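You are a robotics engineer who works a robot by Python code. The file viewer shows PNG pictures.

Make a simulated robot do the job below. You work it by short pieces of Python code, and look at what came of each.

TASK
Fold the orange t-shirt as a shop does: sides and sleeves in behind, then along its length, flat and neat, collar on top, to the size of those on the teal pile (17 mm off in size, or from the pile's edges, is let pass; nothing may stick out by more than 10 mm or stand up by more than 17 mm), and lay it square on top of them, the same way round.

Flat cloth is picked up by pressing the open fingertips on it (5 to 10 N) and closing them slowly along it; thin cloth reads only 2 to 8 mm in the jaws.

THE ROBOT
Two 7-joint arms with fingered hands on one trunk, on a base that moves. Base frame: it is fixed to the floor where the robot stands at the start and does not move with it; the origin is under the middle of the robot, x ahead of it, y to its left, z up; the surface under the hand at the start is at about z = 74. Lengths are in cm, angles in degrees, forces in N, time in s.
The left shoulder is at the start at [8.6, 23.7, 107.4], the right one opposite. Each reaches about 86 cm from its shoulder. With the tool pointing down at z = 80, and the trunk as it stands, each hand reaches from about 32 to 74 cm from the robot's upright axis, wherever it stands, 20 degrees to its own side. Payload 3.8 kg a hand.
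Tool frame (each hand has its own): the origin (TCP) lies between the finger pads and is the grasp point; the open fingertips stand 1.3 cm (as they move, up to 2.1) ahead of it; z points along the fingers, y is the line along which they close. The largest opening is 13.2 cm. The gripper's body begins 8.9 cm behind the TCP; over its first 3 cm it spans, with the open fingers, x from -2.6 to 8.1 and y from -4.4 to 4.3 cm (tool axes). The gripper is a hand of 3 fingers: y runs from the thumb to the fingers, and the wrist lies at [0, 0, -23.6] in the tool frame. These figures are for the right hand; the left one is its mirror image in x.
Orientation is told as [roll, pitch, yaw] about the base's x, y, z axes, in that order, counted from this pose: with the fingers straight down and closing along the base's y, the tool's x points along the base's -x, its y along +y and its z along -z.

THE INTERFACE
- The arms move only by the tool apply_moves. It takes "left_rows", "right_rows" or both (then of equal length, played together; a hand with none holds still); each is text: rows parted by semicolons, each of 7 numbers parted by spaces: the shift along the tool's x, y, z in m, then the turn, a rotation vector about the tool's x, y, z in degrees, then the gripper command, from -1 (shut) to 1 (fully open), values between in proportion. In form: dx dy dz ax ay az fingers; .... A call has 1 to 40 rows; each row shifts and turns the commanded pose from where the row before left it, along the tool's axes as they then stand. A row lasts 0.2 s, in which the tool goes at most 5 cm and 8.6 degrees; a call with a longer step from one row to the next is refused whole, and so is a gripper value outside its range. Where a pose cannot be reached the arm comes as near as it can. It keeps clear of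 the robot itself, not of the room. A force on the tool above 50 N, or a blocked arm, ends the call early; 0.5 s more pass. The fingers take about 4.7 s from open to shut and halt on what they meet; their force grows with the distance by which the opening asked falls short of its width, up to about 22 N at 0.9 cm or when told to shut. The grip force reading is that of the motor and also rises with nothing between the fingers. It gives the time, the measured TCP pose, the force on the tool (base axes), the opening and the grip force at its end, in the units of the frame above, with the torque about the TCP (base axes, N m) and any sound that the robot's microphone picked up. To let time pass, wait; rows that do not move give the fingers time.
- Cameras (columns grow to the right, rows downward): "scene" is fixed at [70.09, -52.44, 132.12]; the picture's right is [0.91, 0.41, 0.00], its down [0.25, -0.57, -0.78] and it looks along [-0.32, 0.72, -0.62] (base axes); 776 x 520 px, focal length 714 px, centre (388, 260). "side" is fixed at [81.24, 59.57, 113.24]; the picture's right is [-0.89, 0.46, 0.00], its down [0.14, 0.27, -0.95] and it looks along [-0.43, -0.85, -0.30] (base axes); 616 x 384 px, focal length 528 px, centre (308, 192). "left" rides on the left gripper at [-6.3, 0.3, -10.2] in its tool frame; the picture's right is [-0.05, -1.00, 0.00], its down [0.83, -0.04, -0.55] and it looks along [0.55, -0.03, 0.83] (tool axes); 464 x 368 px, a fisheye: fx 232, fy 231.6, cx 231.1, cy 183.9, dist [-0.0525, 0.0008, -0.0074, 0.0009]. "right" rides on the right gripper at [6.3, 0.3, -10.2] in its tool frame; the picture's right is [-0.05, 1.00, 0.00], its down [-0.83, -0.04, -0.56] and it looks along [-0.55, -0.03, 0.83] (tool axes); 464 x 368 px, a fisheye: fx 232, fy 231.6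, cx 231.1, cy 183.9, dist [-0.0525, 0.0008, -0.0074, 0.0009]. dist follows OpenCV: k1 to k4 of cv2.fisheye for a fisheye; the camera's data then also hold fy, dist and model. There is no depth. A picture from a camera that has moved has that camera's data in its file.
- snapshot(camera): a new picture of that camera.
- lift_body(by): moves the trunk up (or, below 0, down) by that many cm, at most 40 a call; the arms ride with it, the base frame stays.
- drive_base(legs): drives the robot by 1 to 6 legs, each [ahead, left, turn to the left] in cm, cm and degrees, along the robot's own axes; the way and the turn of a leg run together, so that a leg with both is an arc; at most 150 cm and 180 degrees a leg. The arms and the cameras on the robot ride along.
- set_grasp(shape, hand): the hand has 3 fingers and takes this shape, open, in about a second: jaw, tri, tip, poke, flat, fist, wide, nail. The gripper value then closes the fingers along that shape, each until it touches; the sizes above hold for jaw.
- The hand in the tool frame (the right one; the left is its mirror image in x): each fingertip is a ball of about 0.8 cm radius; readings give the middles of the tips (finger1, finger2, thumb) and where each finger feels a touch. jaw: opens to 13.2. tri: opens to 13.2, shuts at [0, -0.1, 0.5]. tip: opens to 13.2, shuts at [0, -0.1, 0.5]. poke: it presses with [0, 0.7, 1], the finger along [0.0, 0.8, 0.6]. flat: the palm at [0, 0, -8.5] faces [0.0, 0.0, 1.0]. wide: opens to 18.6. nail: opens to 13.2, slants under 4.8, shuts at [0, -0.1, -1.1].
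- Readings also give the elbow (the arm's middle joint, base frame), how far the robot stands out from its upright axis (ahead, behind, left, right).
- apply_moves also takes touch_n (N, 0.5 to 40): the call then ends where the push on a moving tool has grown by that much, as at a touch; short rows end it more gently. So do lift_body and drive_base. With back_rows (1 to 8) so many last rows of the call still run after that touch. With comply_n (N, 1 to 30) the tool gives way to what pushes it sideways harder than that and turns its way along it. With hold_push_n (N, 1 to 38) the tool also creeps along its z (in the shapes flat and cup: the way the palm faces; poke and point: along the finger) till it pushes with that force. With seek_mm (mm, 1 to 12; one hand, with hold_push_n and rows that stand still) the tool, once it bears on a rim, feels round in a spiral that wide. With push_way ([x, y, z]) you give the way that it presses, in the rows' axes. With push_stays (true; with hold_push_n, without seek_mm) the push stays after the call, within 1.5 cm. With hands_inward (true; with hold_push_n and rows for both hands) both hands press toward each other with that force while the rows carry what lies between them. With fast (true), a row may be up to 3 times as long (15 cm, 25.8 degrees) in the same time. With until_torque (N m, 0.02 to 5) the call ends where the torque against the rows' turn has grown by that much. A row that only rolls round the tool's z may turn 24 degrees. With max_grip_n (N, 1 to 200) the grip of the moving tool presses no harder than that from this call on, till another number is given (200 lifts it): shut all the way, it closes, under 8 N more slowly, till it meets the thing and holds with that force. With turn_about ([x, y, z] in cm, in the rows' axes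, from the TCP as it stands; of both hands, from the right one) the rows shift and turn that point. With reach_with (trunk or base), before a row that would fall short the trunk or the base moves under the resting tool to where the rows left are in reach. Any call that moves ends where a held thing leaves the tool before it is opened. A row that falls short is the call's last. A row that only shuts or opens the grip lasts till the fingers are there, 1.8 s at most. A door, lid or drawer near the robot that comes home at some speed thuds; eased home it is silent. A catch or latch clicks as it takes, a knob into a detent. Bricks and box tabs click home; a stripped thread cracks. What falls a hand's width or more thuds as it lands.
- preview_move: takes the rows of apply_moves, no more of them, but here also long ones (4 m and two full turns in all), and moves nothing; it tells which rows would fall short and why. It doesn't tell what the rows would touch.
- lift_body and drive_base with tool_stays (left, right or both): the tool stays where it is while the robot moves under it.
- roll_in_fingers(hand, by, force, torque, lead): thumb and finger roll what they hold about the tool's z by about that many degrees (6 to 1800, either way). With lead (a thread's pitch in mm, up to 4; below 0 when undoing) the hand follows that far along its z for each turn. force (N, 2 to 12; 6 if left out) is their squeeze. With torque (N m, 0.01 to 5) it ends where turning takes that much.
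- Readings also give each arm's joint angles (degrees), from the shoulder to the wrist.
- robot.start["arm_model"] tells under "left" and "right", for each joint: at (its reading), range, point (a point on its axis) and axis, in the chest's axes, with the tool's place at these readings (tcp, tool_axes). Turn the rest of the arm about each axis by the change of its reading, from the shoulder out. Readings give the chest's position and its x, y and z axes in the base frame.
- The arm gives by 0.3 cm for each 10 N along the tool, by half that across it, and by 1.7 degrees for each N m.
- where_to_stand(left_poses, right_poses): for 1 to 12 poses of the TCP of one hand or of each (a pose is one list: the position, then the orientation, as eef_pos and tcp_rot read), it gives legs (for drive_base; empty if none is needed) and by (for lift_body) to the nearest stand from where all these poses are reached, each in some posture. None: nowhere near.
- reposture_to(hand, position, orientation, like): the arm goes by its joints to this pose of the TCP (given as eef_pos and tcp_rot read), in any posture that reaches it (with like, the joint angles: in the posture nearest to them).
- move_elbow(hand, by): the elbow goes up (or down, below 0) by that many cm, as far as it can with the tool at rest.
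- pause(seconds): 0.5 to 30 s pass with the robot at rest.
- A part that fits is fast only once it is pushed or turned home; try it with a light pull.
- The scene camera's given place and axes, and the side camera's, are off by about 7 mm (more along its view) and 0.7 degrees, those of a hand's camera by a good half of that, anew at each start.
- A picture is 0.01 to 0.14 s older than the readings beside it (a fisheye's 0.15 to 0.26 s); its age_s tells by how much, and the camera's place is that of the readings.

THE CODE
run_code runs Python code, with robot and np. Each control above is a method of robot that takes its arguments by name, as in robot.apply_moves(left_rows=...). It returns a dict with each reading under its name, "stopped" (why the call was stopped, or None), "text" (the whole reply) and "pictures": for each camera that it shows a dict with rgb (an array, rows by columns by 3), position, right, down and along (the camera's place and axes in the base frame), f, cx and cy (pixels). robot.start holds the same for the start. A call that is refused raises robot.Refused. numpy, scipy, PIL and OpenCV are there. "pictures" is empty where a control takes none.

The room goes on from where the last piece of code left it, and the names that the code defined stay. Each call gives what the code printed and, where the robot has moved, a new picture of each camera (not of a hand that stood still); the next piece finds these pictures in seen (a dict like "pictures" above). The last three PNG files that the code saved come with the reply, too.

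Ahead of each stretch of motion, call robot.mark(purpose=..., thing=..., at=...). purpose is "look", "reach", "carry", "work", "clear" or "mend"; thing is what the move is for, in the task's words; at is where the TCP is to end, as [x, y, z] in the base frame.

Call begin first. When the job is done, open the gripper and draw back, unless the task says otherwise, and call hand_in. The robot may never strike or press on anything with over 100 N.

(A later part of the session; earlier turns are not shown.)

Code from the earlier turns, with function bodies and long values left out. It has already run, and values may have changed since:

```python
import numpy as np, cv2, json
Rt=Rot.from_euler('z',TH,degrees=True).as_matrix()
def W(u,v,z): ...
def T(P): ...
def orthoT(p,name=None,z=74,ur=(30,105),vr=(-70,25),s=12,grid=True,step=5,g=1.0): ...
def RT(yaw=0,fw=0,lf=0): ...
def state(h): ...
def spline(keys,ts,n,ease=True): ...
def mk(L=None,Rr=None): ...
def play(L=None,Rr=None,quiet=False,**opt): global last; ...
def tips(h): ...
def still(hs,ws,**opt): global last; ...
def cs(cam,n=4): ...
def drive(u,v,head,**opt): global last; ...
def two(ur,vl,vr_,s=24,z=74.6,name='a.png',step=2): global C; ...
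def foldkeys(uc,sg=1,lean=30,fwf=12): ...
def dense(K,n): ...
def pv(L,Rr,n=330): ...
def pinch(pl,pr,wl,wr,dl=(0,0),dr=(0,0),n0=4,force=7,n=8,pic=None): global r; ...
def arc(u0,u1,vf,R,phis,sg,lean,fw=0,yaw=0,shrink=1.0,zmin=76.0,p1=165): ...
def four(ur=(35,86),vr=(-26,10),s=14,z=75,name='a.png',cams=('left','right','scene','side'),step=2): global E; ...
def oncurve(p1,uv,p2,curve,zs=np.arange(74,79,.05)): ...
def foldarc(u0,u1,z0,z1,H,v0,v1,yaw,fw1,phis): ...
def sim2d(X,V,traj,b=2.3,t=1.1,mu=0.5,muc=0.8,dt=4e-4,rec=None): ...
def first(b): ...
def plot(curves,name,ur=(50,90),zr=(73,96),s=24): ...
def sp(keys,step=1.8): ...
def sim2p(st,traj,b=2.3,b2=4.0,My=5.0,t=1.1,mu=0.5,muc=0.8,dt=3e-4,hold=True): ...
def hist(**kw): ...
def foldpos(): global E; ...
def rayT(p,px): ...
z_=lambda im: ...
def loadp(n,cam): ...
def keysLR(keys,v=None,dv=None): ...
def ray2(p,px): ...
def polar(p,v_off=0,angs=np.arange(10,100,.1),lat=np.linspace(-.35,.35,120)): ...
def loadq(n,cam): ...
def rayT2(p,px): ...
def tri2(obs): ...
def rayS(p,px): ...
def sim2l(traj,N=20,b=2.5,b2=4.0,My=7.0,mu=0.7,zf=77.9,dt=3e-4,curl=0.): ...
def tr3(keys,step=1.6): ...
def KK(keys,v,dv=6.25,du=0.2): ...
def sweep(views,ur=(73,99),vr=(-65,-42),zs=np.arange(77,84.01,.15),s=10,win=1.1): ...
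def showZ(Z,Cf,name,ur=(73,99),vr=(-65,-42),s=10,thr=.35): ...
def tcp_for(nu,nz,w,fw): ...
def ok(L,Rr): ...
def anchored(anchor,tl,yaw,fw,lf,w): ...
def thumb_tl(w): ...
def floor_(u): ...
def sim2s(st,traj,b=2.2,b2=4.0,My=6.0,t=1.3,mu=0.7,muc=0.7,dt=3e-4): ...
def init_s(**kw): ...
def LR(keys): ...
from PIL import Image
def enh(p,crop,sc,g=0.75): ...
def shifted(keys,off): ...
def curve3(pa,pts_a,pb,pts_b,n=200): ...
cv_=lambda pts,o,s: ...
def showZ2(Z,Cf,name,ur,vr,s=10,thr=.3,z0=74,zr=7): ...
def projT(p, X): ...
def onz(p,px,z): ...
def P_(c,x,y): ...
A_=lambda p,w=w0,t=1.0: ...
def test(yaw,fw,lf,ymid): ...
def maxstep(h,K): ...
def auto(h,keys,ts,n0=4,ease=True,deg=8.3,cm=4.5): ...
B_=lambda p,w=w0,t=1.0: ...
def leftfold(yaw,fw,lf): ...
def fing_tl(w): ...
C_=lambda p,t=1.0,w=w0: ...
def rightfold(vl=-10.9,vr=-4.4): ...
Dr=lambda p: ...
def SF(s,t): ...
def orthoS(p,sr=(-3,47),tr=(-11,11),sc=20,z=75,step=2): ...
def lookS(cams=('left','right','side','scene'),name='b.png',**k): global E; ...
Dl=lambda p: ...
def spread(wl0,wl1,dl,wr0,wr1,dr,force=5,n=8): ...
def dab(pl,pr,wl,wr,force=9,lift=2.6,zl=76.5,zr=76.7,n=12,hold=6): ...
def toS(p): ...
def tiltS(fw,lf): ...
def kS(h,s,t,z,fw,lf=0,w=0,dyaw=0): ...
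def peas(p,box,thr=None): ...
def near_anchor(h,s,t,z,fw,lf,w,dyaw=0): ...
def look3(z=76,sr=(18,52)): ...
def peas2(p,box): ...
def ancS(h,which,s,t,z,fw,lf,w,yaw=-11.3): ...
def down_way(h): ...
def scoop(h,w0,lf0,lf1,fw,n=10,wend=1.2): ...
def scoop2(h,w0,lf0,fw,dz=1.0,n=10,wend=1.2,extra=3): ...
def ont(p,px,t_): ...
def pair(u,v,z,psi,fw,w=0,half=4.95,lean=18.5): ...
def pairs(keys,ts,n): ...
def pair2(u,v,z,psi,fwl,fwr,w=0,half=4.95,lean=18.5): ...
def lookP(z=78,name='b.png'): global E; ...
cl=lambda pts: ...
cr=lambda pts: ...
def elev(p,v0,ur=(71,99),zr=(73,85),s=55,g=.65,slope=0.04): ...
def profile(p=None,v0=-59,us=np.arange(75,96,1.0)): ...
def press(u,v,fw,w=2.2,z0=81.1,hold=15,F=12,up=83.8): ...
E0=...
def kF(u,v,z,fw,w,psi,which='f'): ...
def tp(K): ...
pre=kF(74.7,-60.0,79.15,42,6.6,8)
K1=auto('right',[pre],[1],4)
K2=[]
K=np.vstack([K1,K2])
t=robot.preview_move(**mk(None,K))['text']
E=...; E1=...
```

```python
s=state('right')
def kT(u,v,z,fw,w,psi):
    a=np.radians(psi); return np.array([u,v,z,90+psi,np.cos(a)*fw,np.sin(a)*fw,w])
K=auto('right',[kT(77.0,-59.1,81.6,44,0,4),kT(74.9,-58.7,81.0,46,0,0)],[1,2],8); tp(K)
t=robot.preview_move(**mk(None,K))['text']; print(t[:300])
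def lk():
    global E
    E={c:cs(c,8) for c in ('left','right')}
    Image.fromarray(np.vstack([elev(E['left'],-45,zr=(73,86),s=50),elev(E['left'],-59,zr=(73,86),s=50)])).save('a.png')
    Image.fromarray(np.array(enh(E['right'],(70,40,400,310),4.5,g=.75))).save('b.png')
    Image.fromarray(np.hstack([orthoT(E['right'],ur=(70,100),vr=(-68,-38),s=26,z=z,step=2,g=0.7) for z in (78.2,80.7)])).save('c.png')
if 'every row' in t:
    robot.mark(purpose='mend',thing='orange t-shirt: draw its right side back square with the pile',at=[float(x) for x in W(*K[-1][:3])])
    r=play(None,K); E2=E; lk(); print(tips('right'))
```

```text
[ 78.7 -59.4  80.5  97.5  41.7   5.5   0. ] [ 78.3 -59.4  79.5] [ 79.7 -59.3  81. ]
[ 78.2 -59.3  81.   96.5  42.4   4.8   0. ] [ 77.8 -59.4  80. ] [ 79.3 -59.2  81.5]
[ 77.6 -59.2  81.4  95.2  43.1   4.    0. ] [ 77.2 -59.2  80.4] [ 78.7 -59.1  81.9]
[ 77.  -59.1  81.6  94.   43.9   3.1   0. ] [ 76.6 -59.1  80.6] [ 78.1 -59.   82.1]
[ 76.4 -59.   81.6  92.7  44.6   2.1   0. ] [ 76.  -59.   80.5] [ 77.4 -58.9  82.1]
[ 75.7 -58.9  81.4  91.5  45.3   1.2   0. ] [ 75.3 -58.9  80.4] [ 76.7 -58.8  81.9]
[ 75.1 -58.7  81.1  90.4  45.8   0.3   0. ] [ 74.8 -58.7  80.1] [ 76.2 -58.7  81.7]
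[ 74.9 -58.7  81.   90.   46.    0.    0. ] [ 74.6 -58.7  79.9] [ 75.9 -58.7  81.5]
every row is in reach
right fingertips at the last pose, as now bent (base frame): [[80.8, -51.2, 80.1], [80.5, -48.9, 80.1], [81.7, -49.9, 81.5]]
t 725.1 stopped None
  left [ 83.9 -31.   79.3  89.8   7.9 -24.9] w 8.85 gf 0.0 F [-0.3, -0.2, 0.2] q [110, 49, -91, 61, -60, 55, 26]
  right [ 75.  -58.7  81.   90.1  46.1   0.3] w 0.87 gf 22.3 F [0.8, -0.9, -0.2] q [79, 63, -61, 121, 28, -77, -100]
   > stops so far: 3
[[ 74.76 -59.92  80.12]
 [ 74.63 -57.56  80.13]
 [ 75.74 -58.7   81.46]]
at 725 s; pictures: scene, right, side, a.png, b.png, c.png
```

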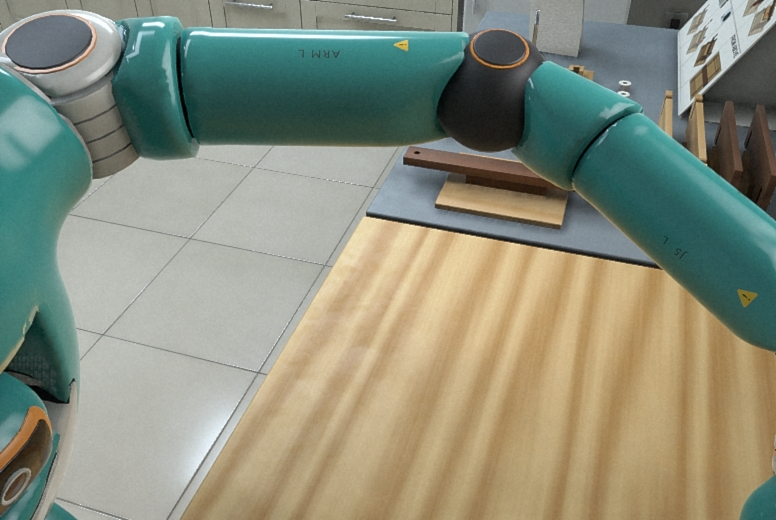

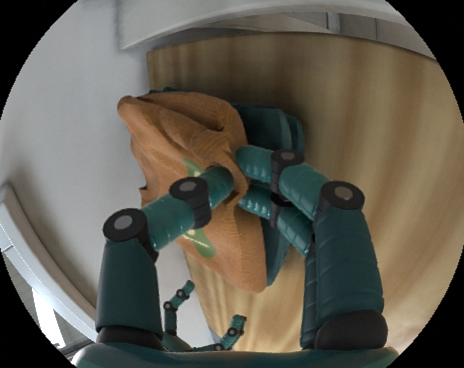

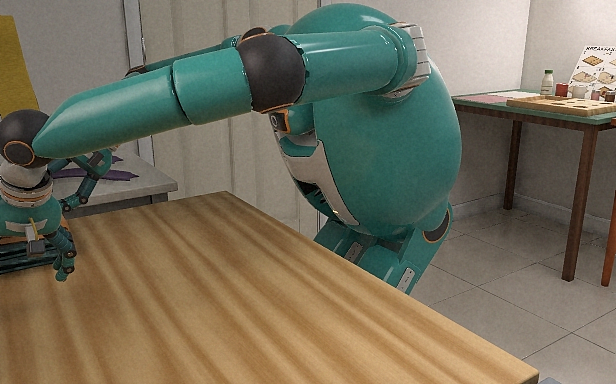

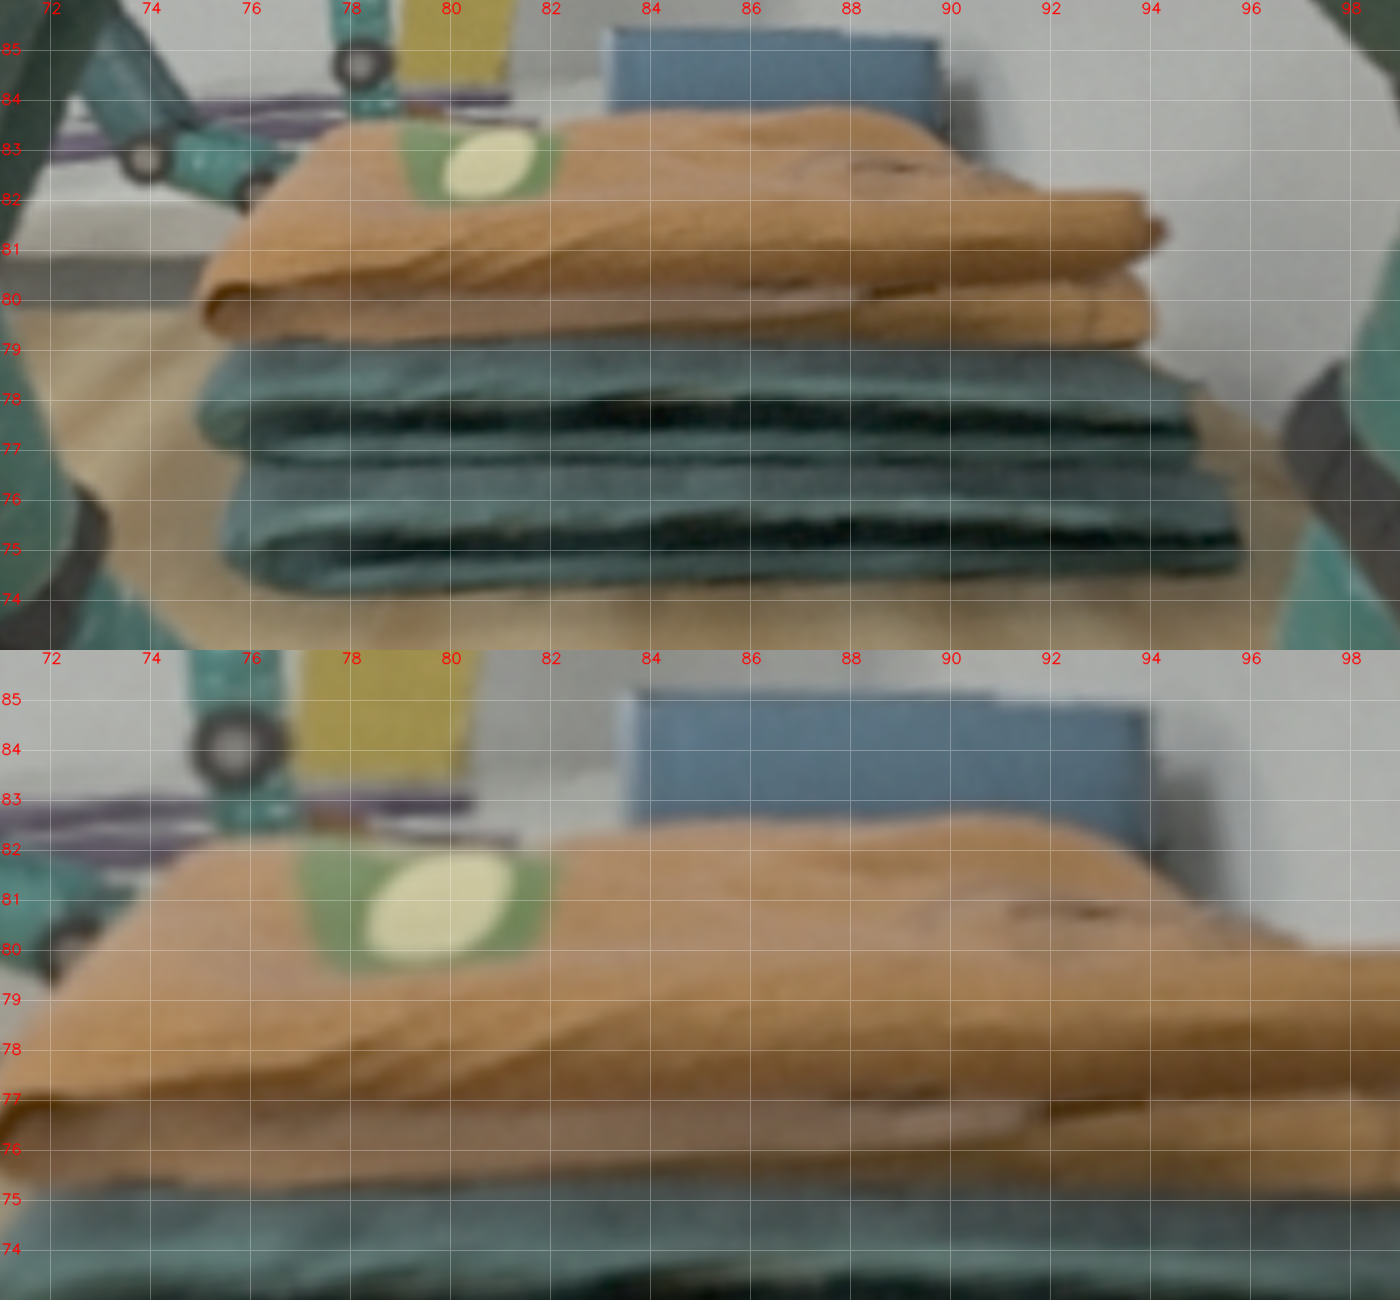

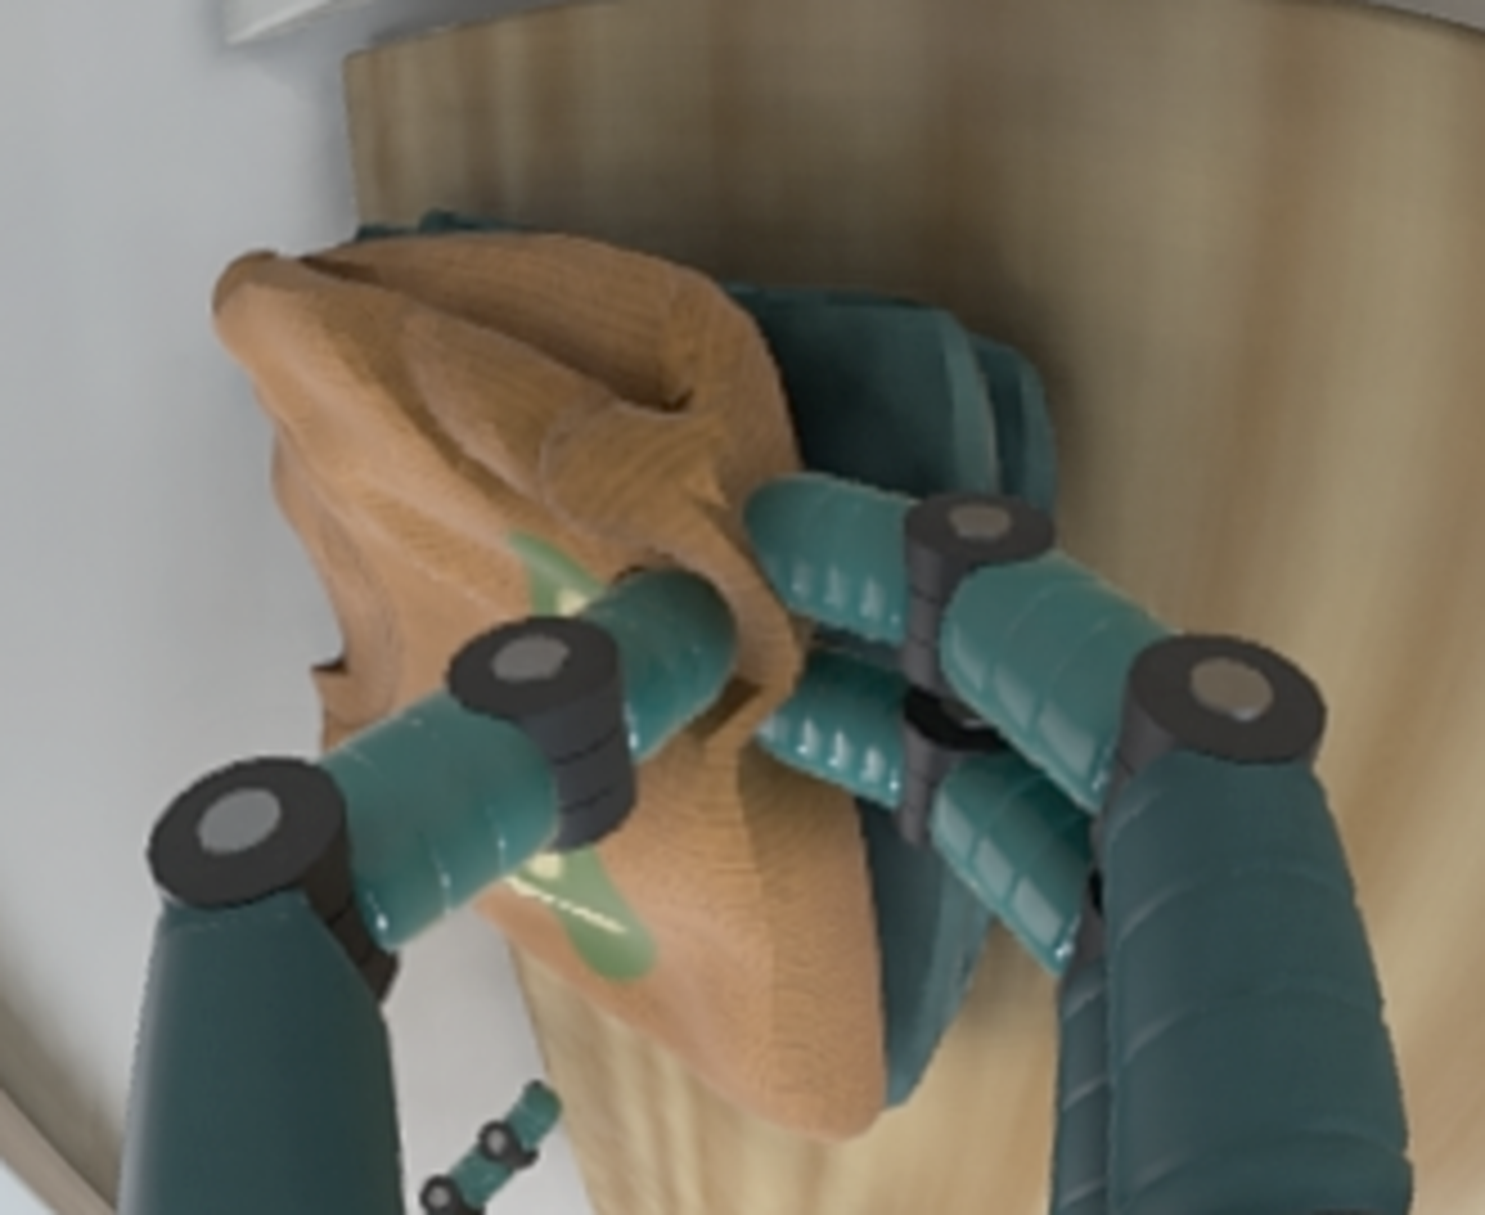

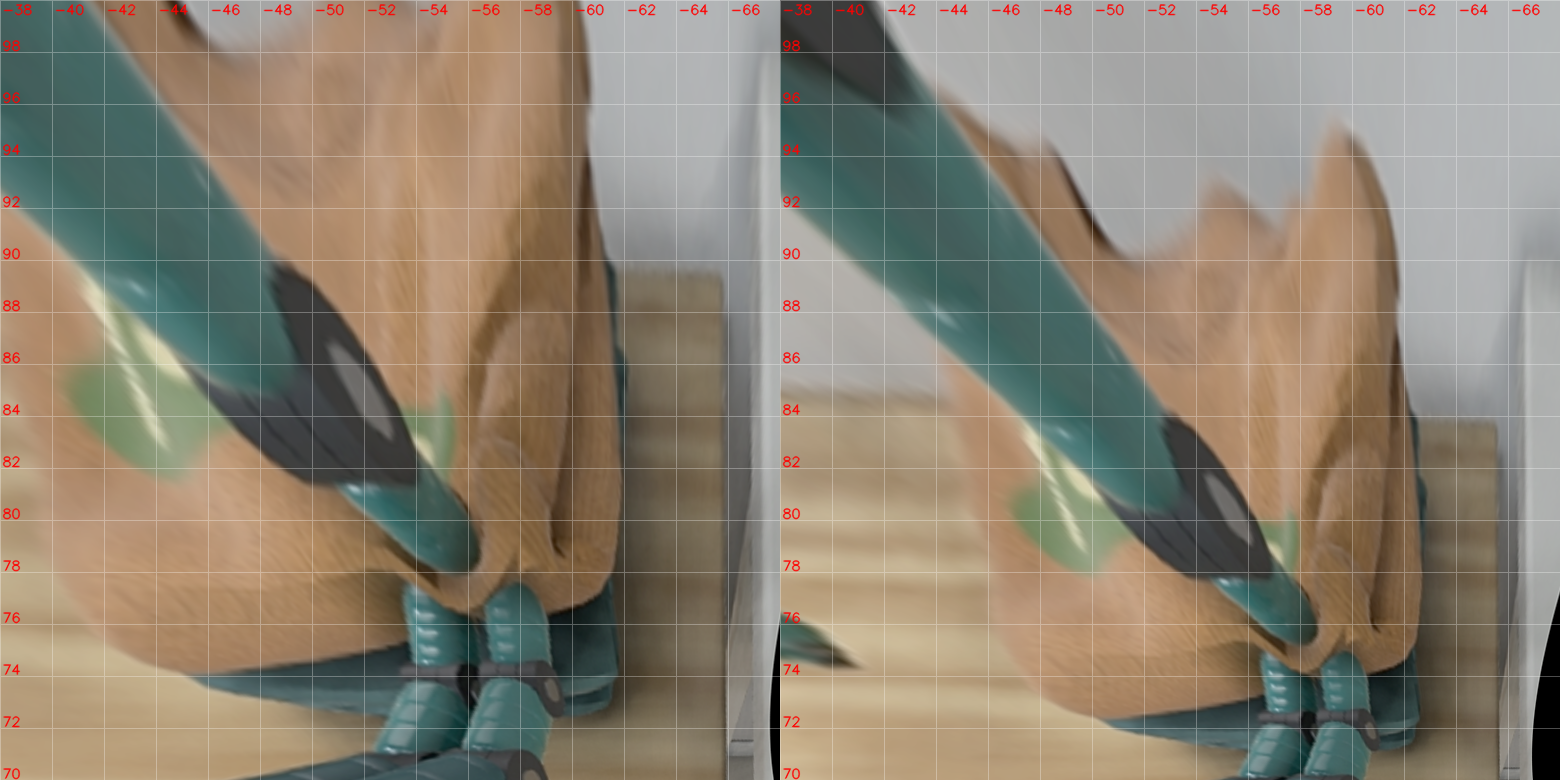

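```python
s=state('right')
K2=[]
for f in np.arange(1,10)/9:
    w=0.9+(4.8-0.9)*f
    K2.append(kF(75.9+0.5*f,-58.7,81.5+3.0*f,46,w,0,'t'))
K2=np.array(K2)
kend=kT(79.0,-56.0,88.0,12,4.8,2)
k1=K2[-1].copy(); k1[2]+=2.5; k1[0]-=0.2; k1[4]=42
km=kT(76.0,-57.6,87.3,29,4.8,1)
K3=spline([K2[-1],k1,km,kend],[0,1,2.1,3.4],8,True)
K=np.vstack([K2,K3]); tp(K); print(maxstep('right',K))
t=robot.preview_move(**mk(None,K))['text']; print(t[:300])
if 'every row' in t:
    robot.mark(purpose='clear',thing='orange t-shirt: let go of the fold corner',at=[float(x) for x in W(*K[-1][:3])])
    r=play(None,K); E3=E; lk(); print(tips('right'))
```

```text
[ 74.6 -58.7  81.   90.   46.    0.    1.3] [ 74.  -58.7  79.7] [ 76.  -58.7  81.8]
[ 74.5 -58.7  81.2  90.   46.    0.    1.8] [ 73.7 -58.7  79.7] [ 76.  -58.7  82.2]
[ 74.4 -58.7  81.4  90.   46.    0.    2.2] [ 73.5 -58.7  79.7] [ 76.1 -58.7  82.5]
[ 74.3 -58.7  81.5  90.   46.    0.    2.6] [ 73.3 -58.7  79.7] [ 76.1 -58.7  82.8]
[ 74.2 -58.7  81.7  90.   46.    0.    3.1] [ 73.  -58.7  79.7] [ 76.2 -58.7  83.2]
[ 74.2 -58.7  81.9  90.   46.    0.    3.5] [ 72.8 -58.7  79.8] [ 76.2 -58.7  83.5]
[ 74.1 -58.7  82.1  90.   46.    0.    3.9] [ 72.5 -58.7  79.8] [ 76.3 -58.7  83.8]
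[ 74.  -58.7  82.2  90.   46.    0.    4.4] [ 72.3 -58.7  79.8] [ 76.3 -58.7  84.2]
[ 73.9 -58.7  82.4  90.   46.    0.    4.8] [ 72.  -58.7  79.8] [ 76.4 -58.7  84.5]
[ 73.8 -58.7  82.9  90.   45.8   0.    4.8] [ 71.9 -58.7  80.3] [ 76.3 -58.7  85. ]
[ 73.7 -58.7  84.   90.   44.1   0.    4.8] [ 71.8 -58.7  81.5] [ 76.3 -58.7  86. ]
[ 73.8 -58.7  85.3  90.   40.8   0.    4.8] [ 71.7 -58.7  82.9] [ 76.5 -58.7  87.2]
[ 74.9 -58.1  86.7  90.6  34.3   0.4   4.8] [ 72.6 -58.1  84.5] [ 77.8 -58.1  88.2]
[ 76.3 -57.4  87.4  91.1  27.2   0.5   4.8] [ 73.7 -57.5  85.6] [ 79.4 -57.4  88.6]
[ 77.5 -56.8  87.8  91.5  20.3   0.5   4.8] [ 74.7 -56.9  86.3] [ 80.7 -56.7  88.6]
[ 78.6 -56.2  88.   91.9  14.4   0.4   4.8] [ 75.6 -56.3  86.7] [ 81.8 -56.1  88.4]
[ 79.  -56.   88.   92.   12.    0.4   4.8] [ 76.  -56.1  86.9] [ 82.3 -55.9  88.3]
(np.float64(1.8715352840774269), np.float64(7.11923921399089))
every row is in reach
right fingertips at the last pose, as now bent (base frame): [[84.2, -48.1, 87.4], [83.7, -45.8, 87.4], [85.5, -46.7, 87.9]]
t 729.0 stopped None
  left [ 83.9 -31.   79.3  89.8   7.9 -24.9] w 8.85 gf 0.1 F [-0.1, -0.3, 0.3] q [110, 49, -91, 61, -60, 55, 26]
  right [ 79.  -55.9  87.9  91.7  11.8   0.2] w 4.77 gf 0.0 F [0.4, -0.5, -0.1] q [102, 50, -57, 82, 75, -93, -130]
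   > stops so far: 3
[[ 75.97 -57.22  86.76]
 [ 75.96 -54.85  86.82]
 [ 82.3  -55.82  88.18]]
at 729 s; pictures: scene, right, side, a.png, b.png, c.png
```

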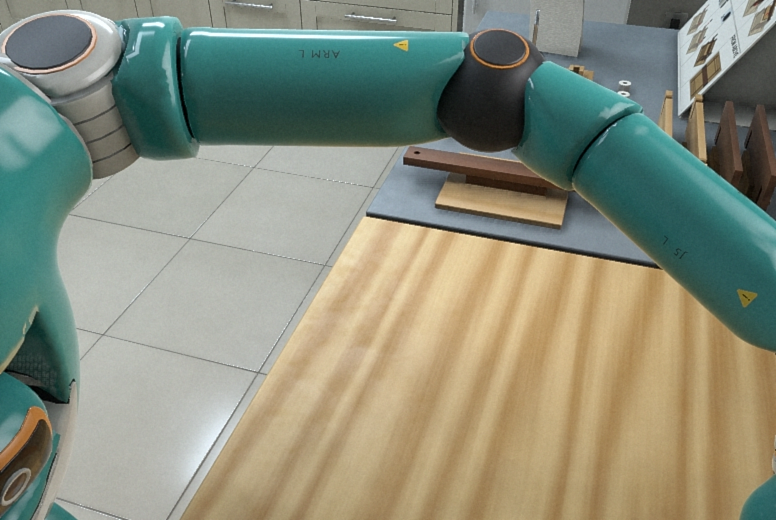

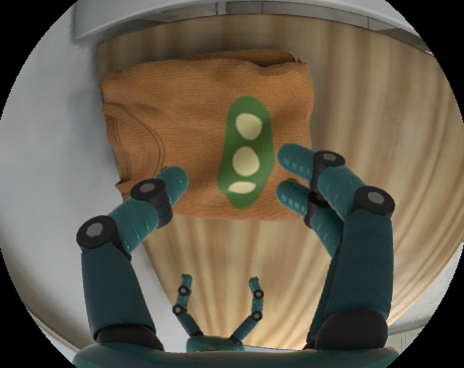

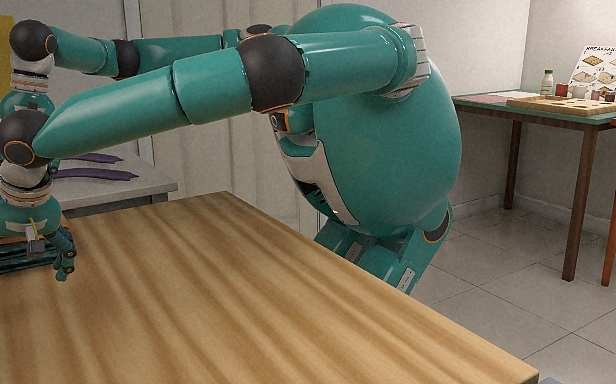

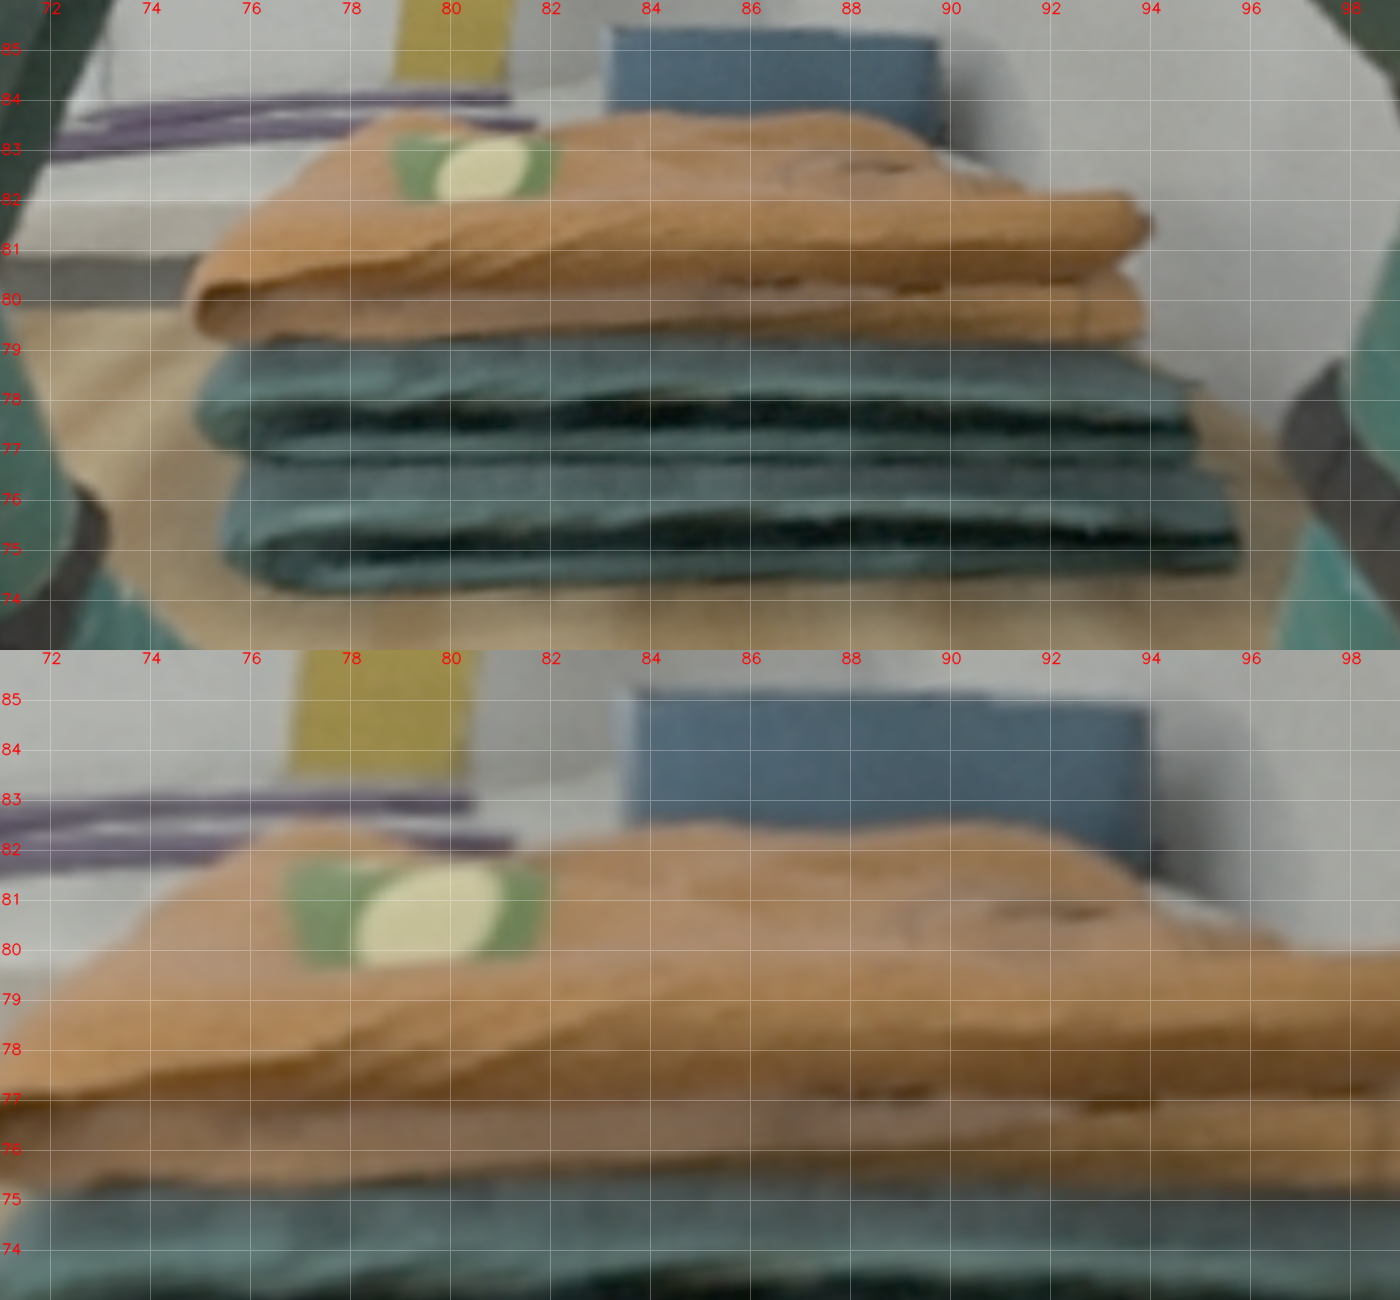

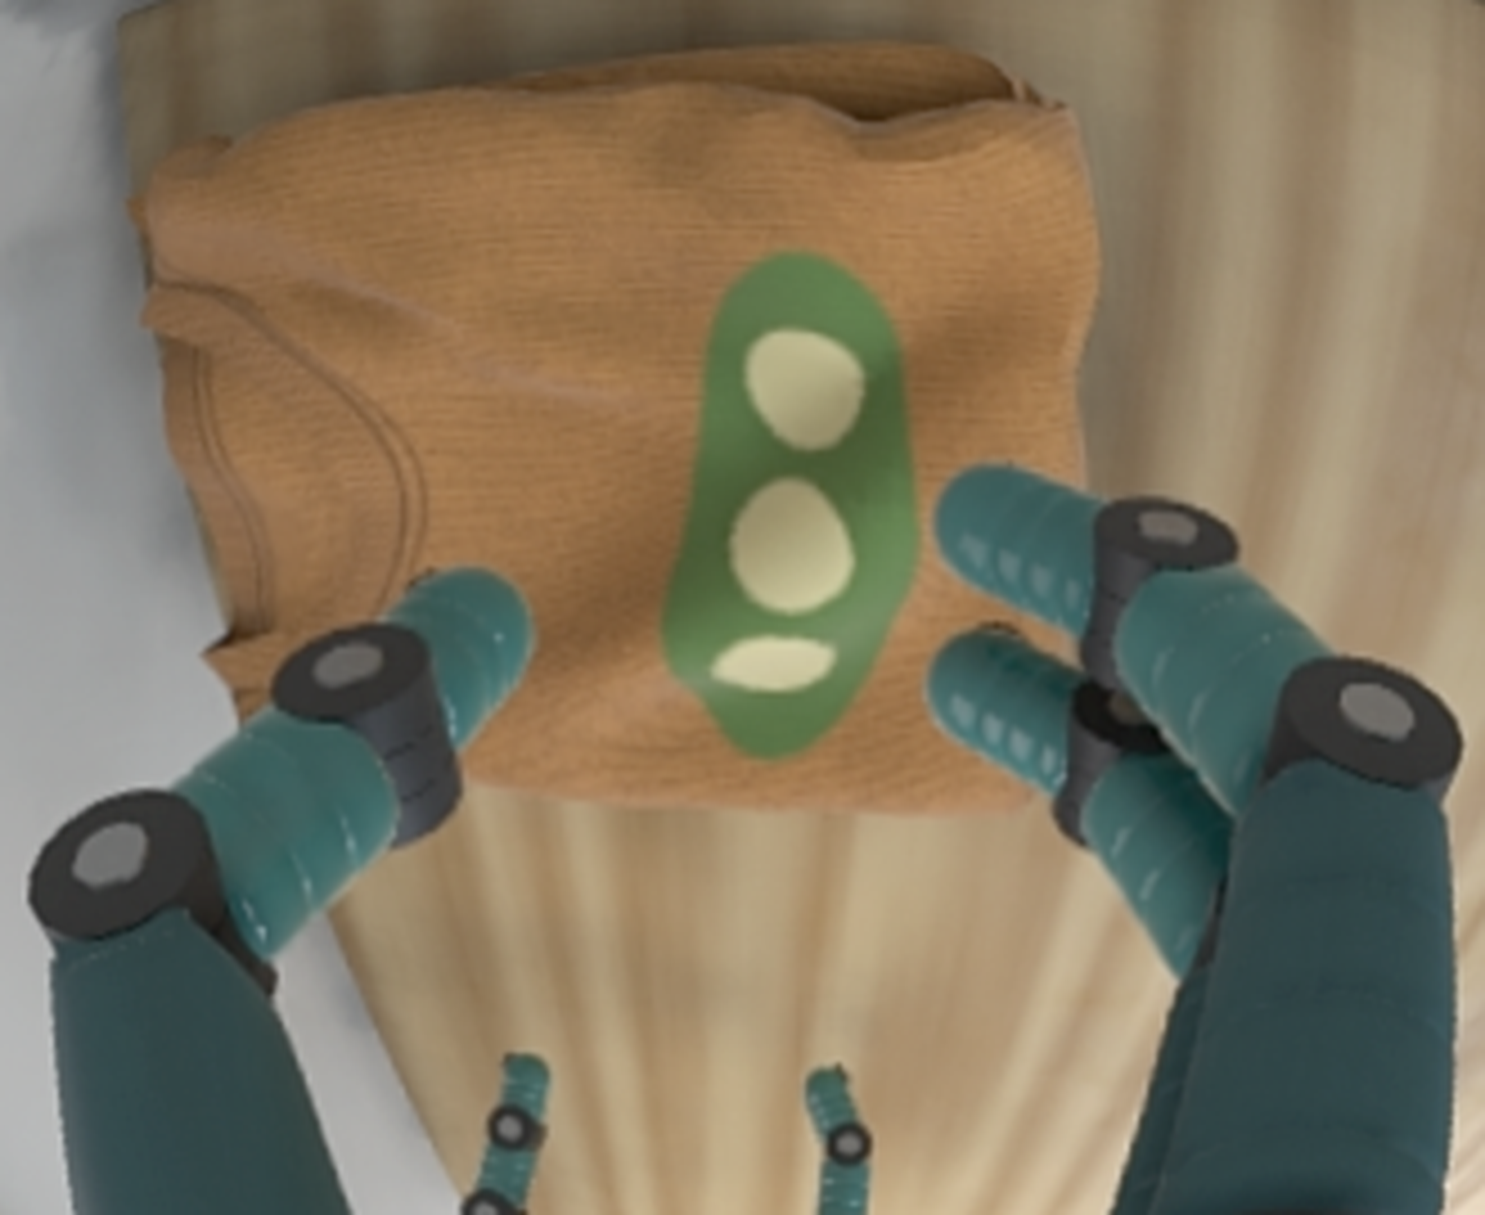

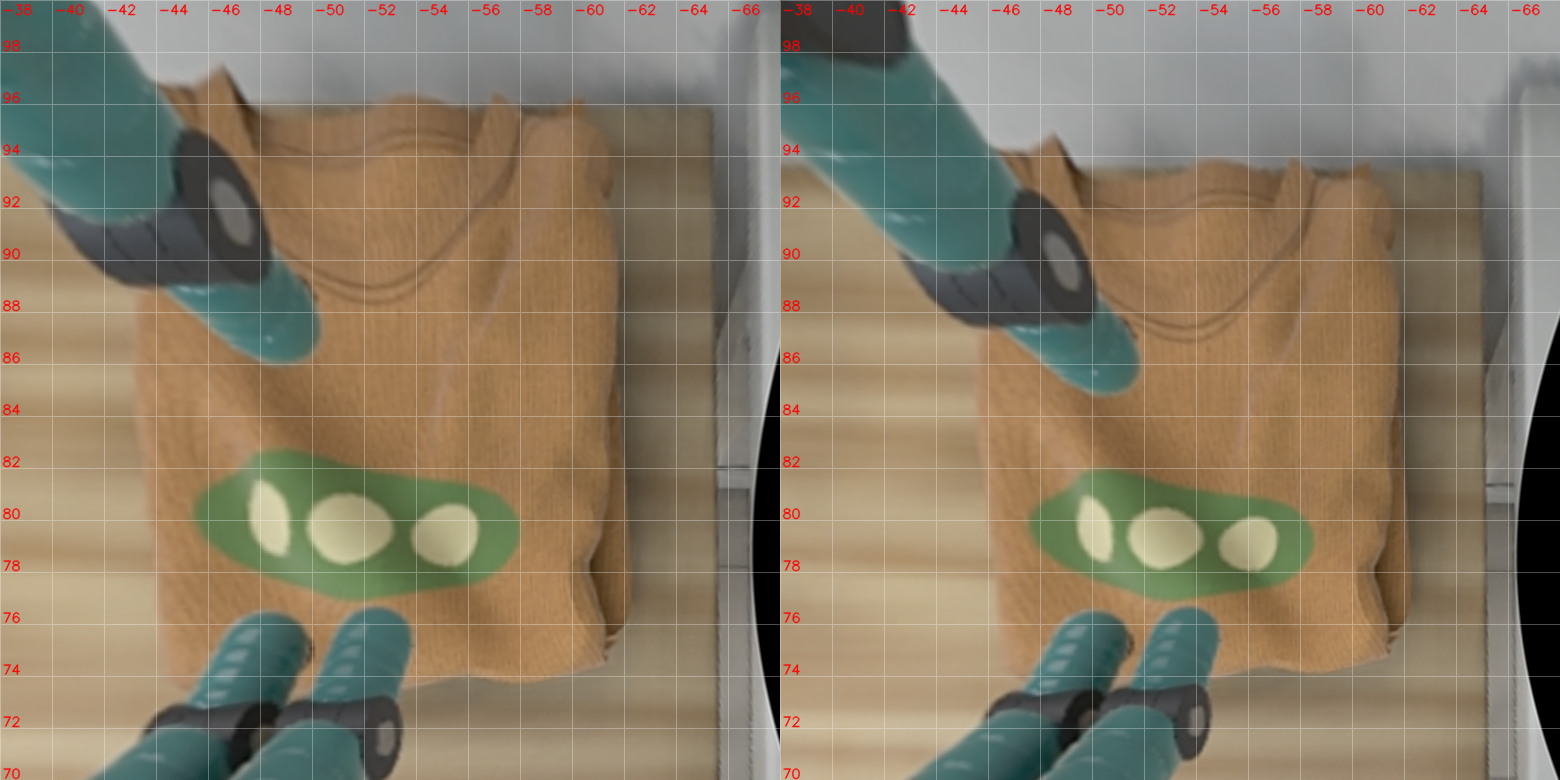

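```python
EL=cs('left',16); ER=cs('right',12)
im=np.array(enh(EL,(135,225,345,300),8,g=.7))
Image.fromarray(im).save('a.png')
Image.fromarray(np.array(enh(ER,(200,85,300,225),9,g=.75))).save('b.png')
print(T(ER['position']),T(EL['position']))
print(profile(EL))
```

```text
[ 76.77 -62.17  97.89] [ 82.49 -21.06  85.89]
[81.5 82.2 82.6 82.5 82.2 81.9 82.  82.1 82.3 82.4 82.5 82.4 82.3 82.3 82.5 82.5 82.5 82.3 81.9 81.1 80.6]
at 729 s; pictures: a.png, b.png
```

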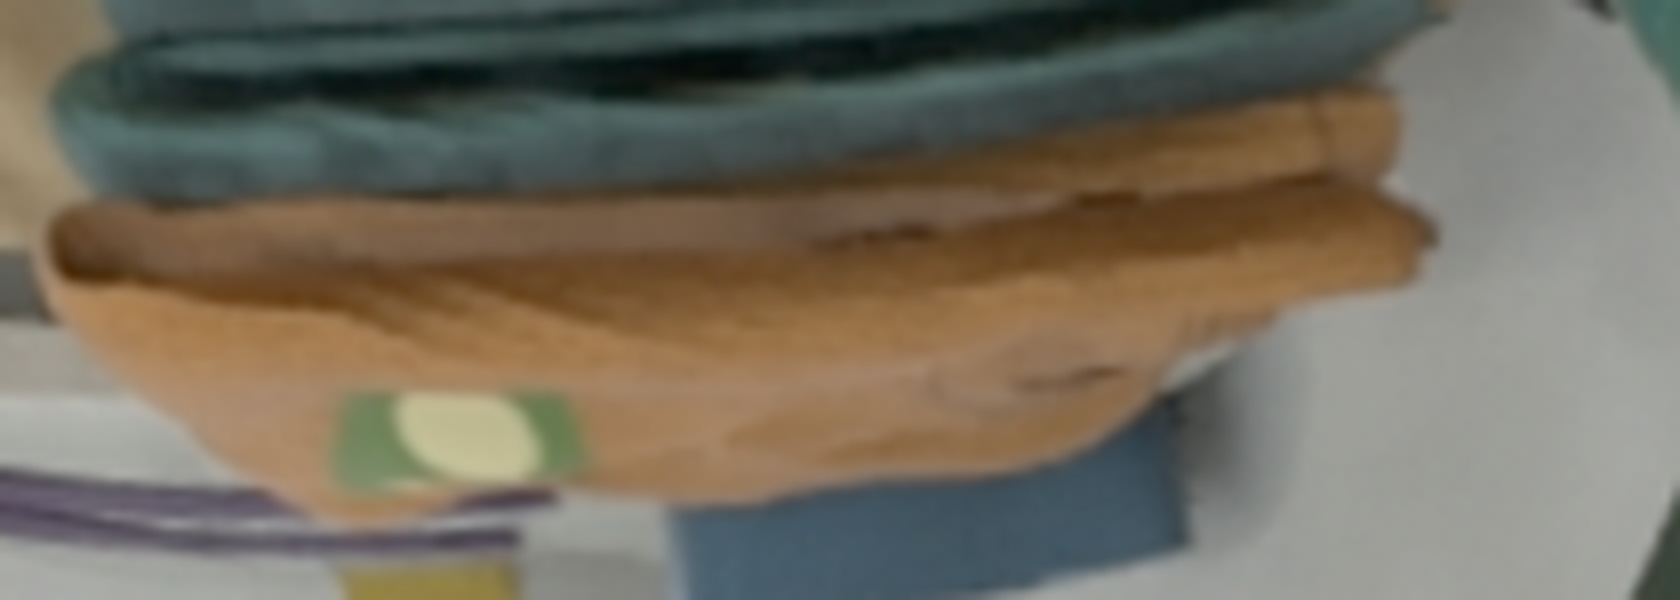

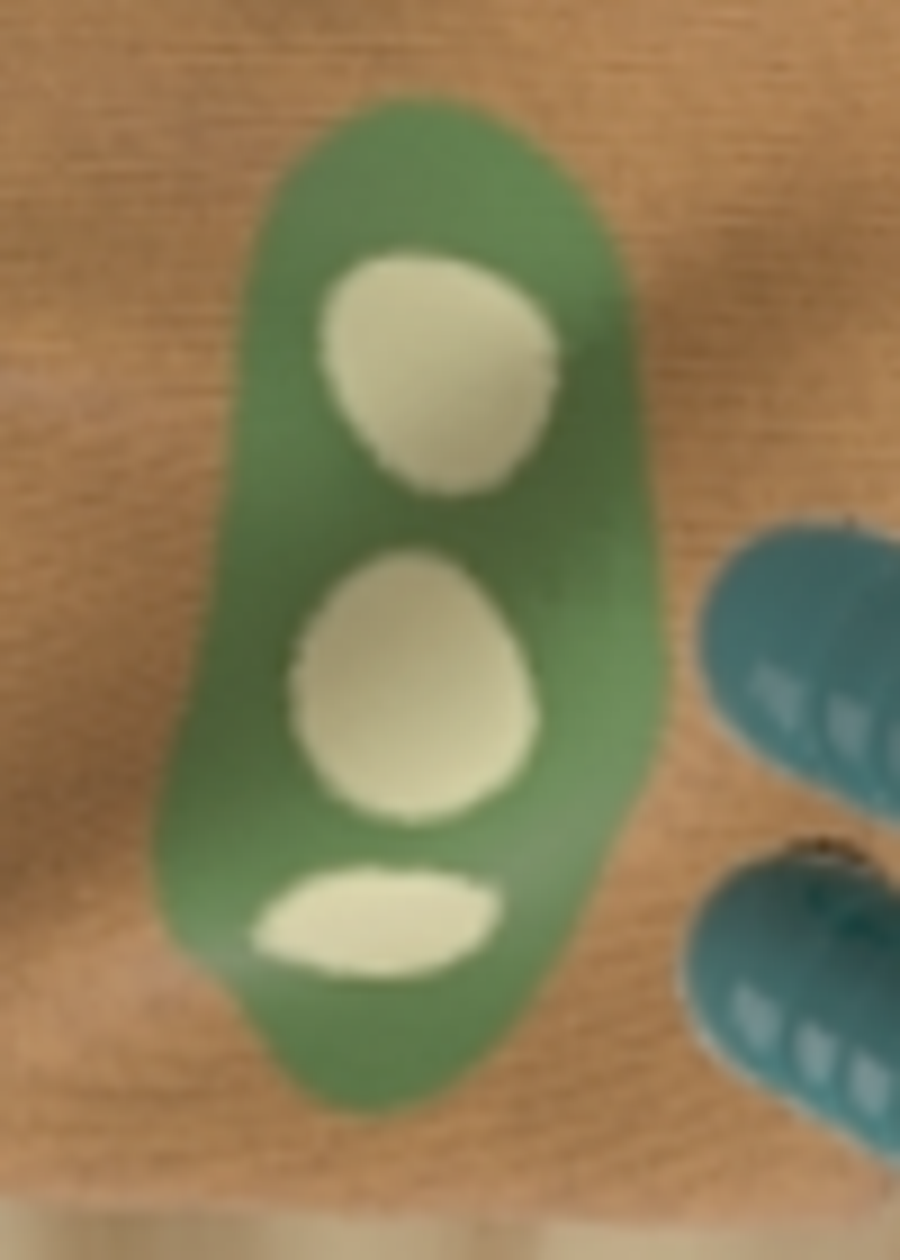

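```python
L=lambda x,y:(x/8+135-.5,y/8+225-.5); R_=lambda x,y:(x/9+200-.5,y/9+85-.5)
for name,(c,near,far) in {'left':((378,922),(502,900),(252,938)),'mid':((412,688),(538,715),(290,690)),'right':((440,372),(558,370),(322,340))}.items():
    print(name,tri2([(EL,L(468,435)),(ER,R_(*c))]),tri2([(EL,L(394,412)),(ER,R_(*near))]),tri2([(EL,L(543,457)),(ER,R_(*far))]))
```

```text
left (array([ 79.8, -50.9,  81.7]), [0.39, 0.39]) (array([ 78.7, -51. ,  81.3]), [0.36, 0.36]) (array([ 81. , -50.8,  82.2]), [0.4, 0.4])
mid (array([ 79.6, -53.3,  81.4]), [0.42, 0.42]) (array([ 78.4, -52.9,  81. ]), [0.37, 0.37]) (array([ 80.8, -53.3,  81.8]), [0.53, 0.53])
right (array([ 79.4, -56.2,  81. ]), [0.4, 0.4]) (array([ 78.2, -56.1,  80.6]), [0.2, 0.2]) (array([ 80.6, -56.5,  81.4]), [0.6, 0.6])
at 729 s; pictures: none, as the robot has not moved
```

```python
kA=kF(89.3,-58.9,83.4,23,1.2,2)
km=kT(85.5,-57.8,87.2,18,2.6,2)
k1=kA.copy(); k1[2]+=1.3; k1[0]-=0.5
K=auto('right',[km,k1,kA],[1.3,2.3,3],9); tp(K)
kB=kA.copy(); kB[2]-=3.2; kB[0]+=0.9
t=robot.preview_move(**mk(None,np.vstack([K,kB])))['text']; print(t[:300])
if 'every row' in t:
    robot.mark(purpose='work',thing='orange t-shirt: smooth and press the right shoulder flat',at=[float(x) for x in W(*kB[:3])])
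    r=play(None,K)
    if r['stopped'] is None and r['right_joint angles'][3]>25:
        r=still(['right'],[1.2]*9,hold_push_n=4,push_way=down_way('right')); print(tips('right'))
        E4=E; lk()
```

```text
[ 79.6 -56.2  87.9  91.8  12.4   0.2   4.6] [ 76.8 -56.2  86.8] [ 82.8 -56.1  88.2]
[ 81.3 -56.6  87.8  91.9  13.9   0.3   4. ] [ 78.8 -56.7  86.7] [ 84.2 -56.5  88.1]
[ 83.4 -57.2  87.5  92.   15.9   0.5   3.3] [ 81.3 -57.3  86.4] [ 85.9 -57.2  87.9]
[ 85.5 -57.8  87.2  92.   17.9   0.6   2.6] [ 83.6 -57.9  86.1] [ 87.6 -57.7  87.5]
[ 87.7 -58.4  86.7  92.   20.5   0.7   1.9] [ 86.2 -58.4  85.6] [ 89.5 -58.3  87. ]
[ 89.5 -58.8  86.   92.   22.7   0.8   1.3] [ 88.4 -58.9  85. ] [ 91.  -58.8  86.2]
[ 90.1 -58.9  85.2  92.   23.    0.8   1.2] [ 89.1 -58.9  84.2] [ 91.6 -58.8  85.4]
[ 90.3 -58.9  84.6  92.   23.    0.8   1.2] [ 89.3 -58.9  83.7] [ 91.8 -58.8  84.8]
[ 90.4 -58.9  84.4  92.   23.    0.8   1.2] [ 89.3 -58.9  83.4] [ 91.8 -58.8  84.6]
every row is in reach
right fingertips at the last pose, as now bent (base frame): [[94.7, -49.9, 79.5], [94.4, -47.6, 79.5], [100.4, -47.9, 82.2]]
t 731.0 stopped None
  left [ 83.9 -31.   79.3  89.8   7.9 -24.9] w 8.85 gf 0.1 F [-0.3, -0.3, 0.2] q [110, 49, -91, 61, -60, 55, 26]
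  right [ 90.4 -58.9  84.4  92.1  23.2   0.9] w 1.29 gf 0.1 F [0.5, -0.6, 0.1] q [101, 43, -58, 59, 65, -76, -145]
   > stops so far: 3
t 733.3 stopped None
  left [ 83.9 -31.   79.3  89.8   7.9 -24.9] w 8.85 gf 0.0 F [0.0, -0.4, 0.1] q [110, 49, -91, 61, -60, 55, 26]
  right [ 90.4 -58.9  82.9  92.   23.2   0.8] w 1.32 gf 0.0 F [0.3, -0.7, 0.0] q [100, 42, -59, 59, 64, -74, -145]
   > stops so far: 3
[[ 89.29 -60.14  81.87]
 [ 89.17 -57.7   81.85]
 [ 91.89 -58.8   83.2 ]]
at 733 s; pictures: scene, right, side, a.png, b.png, c.png
```

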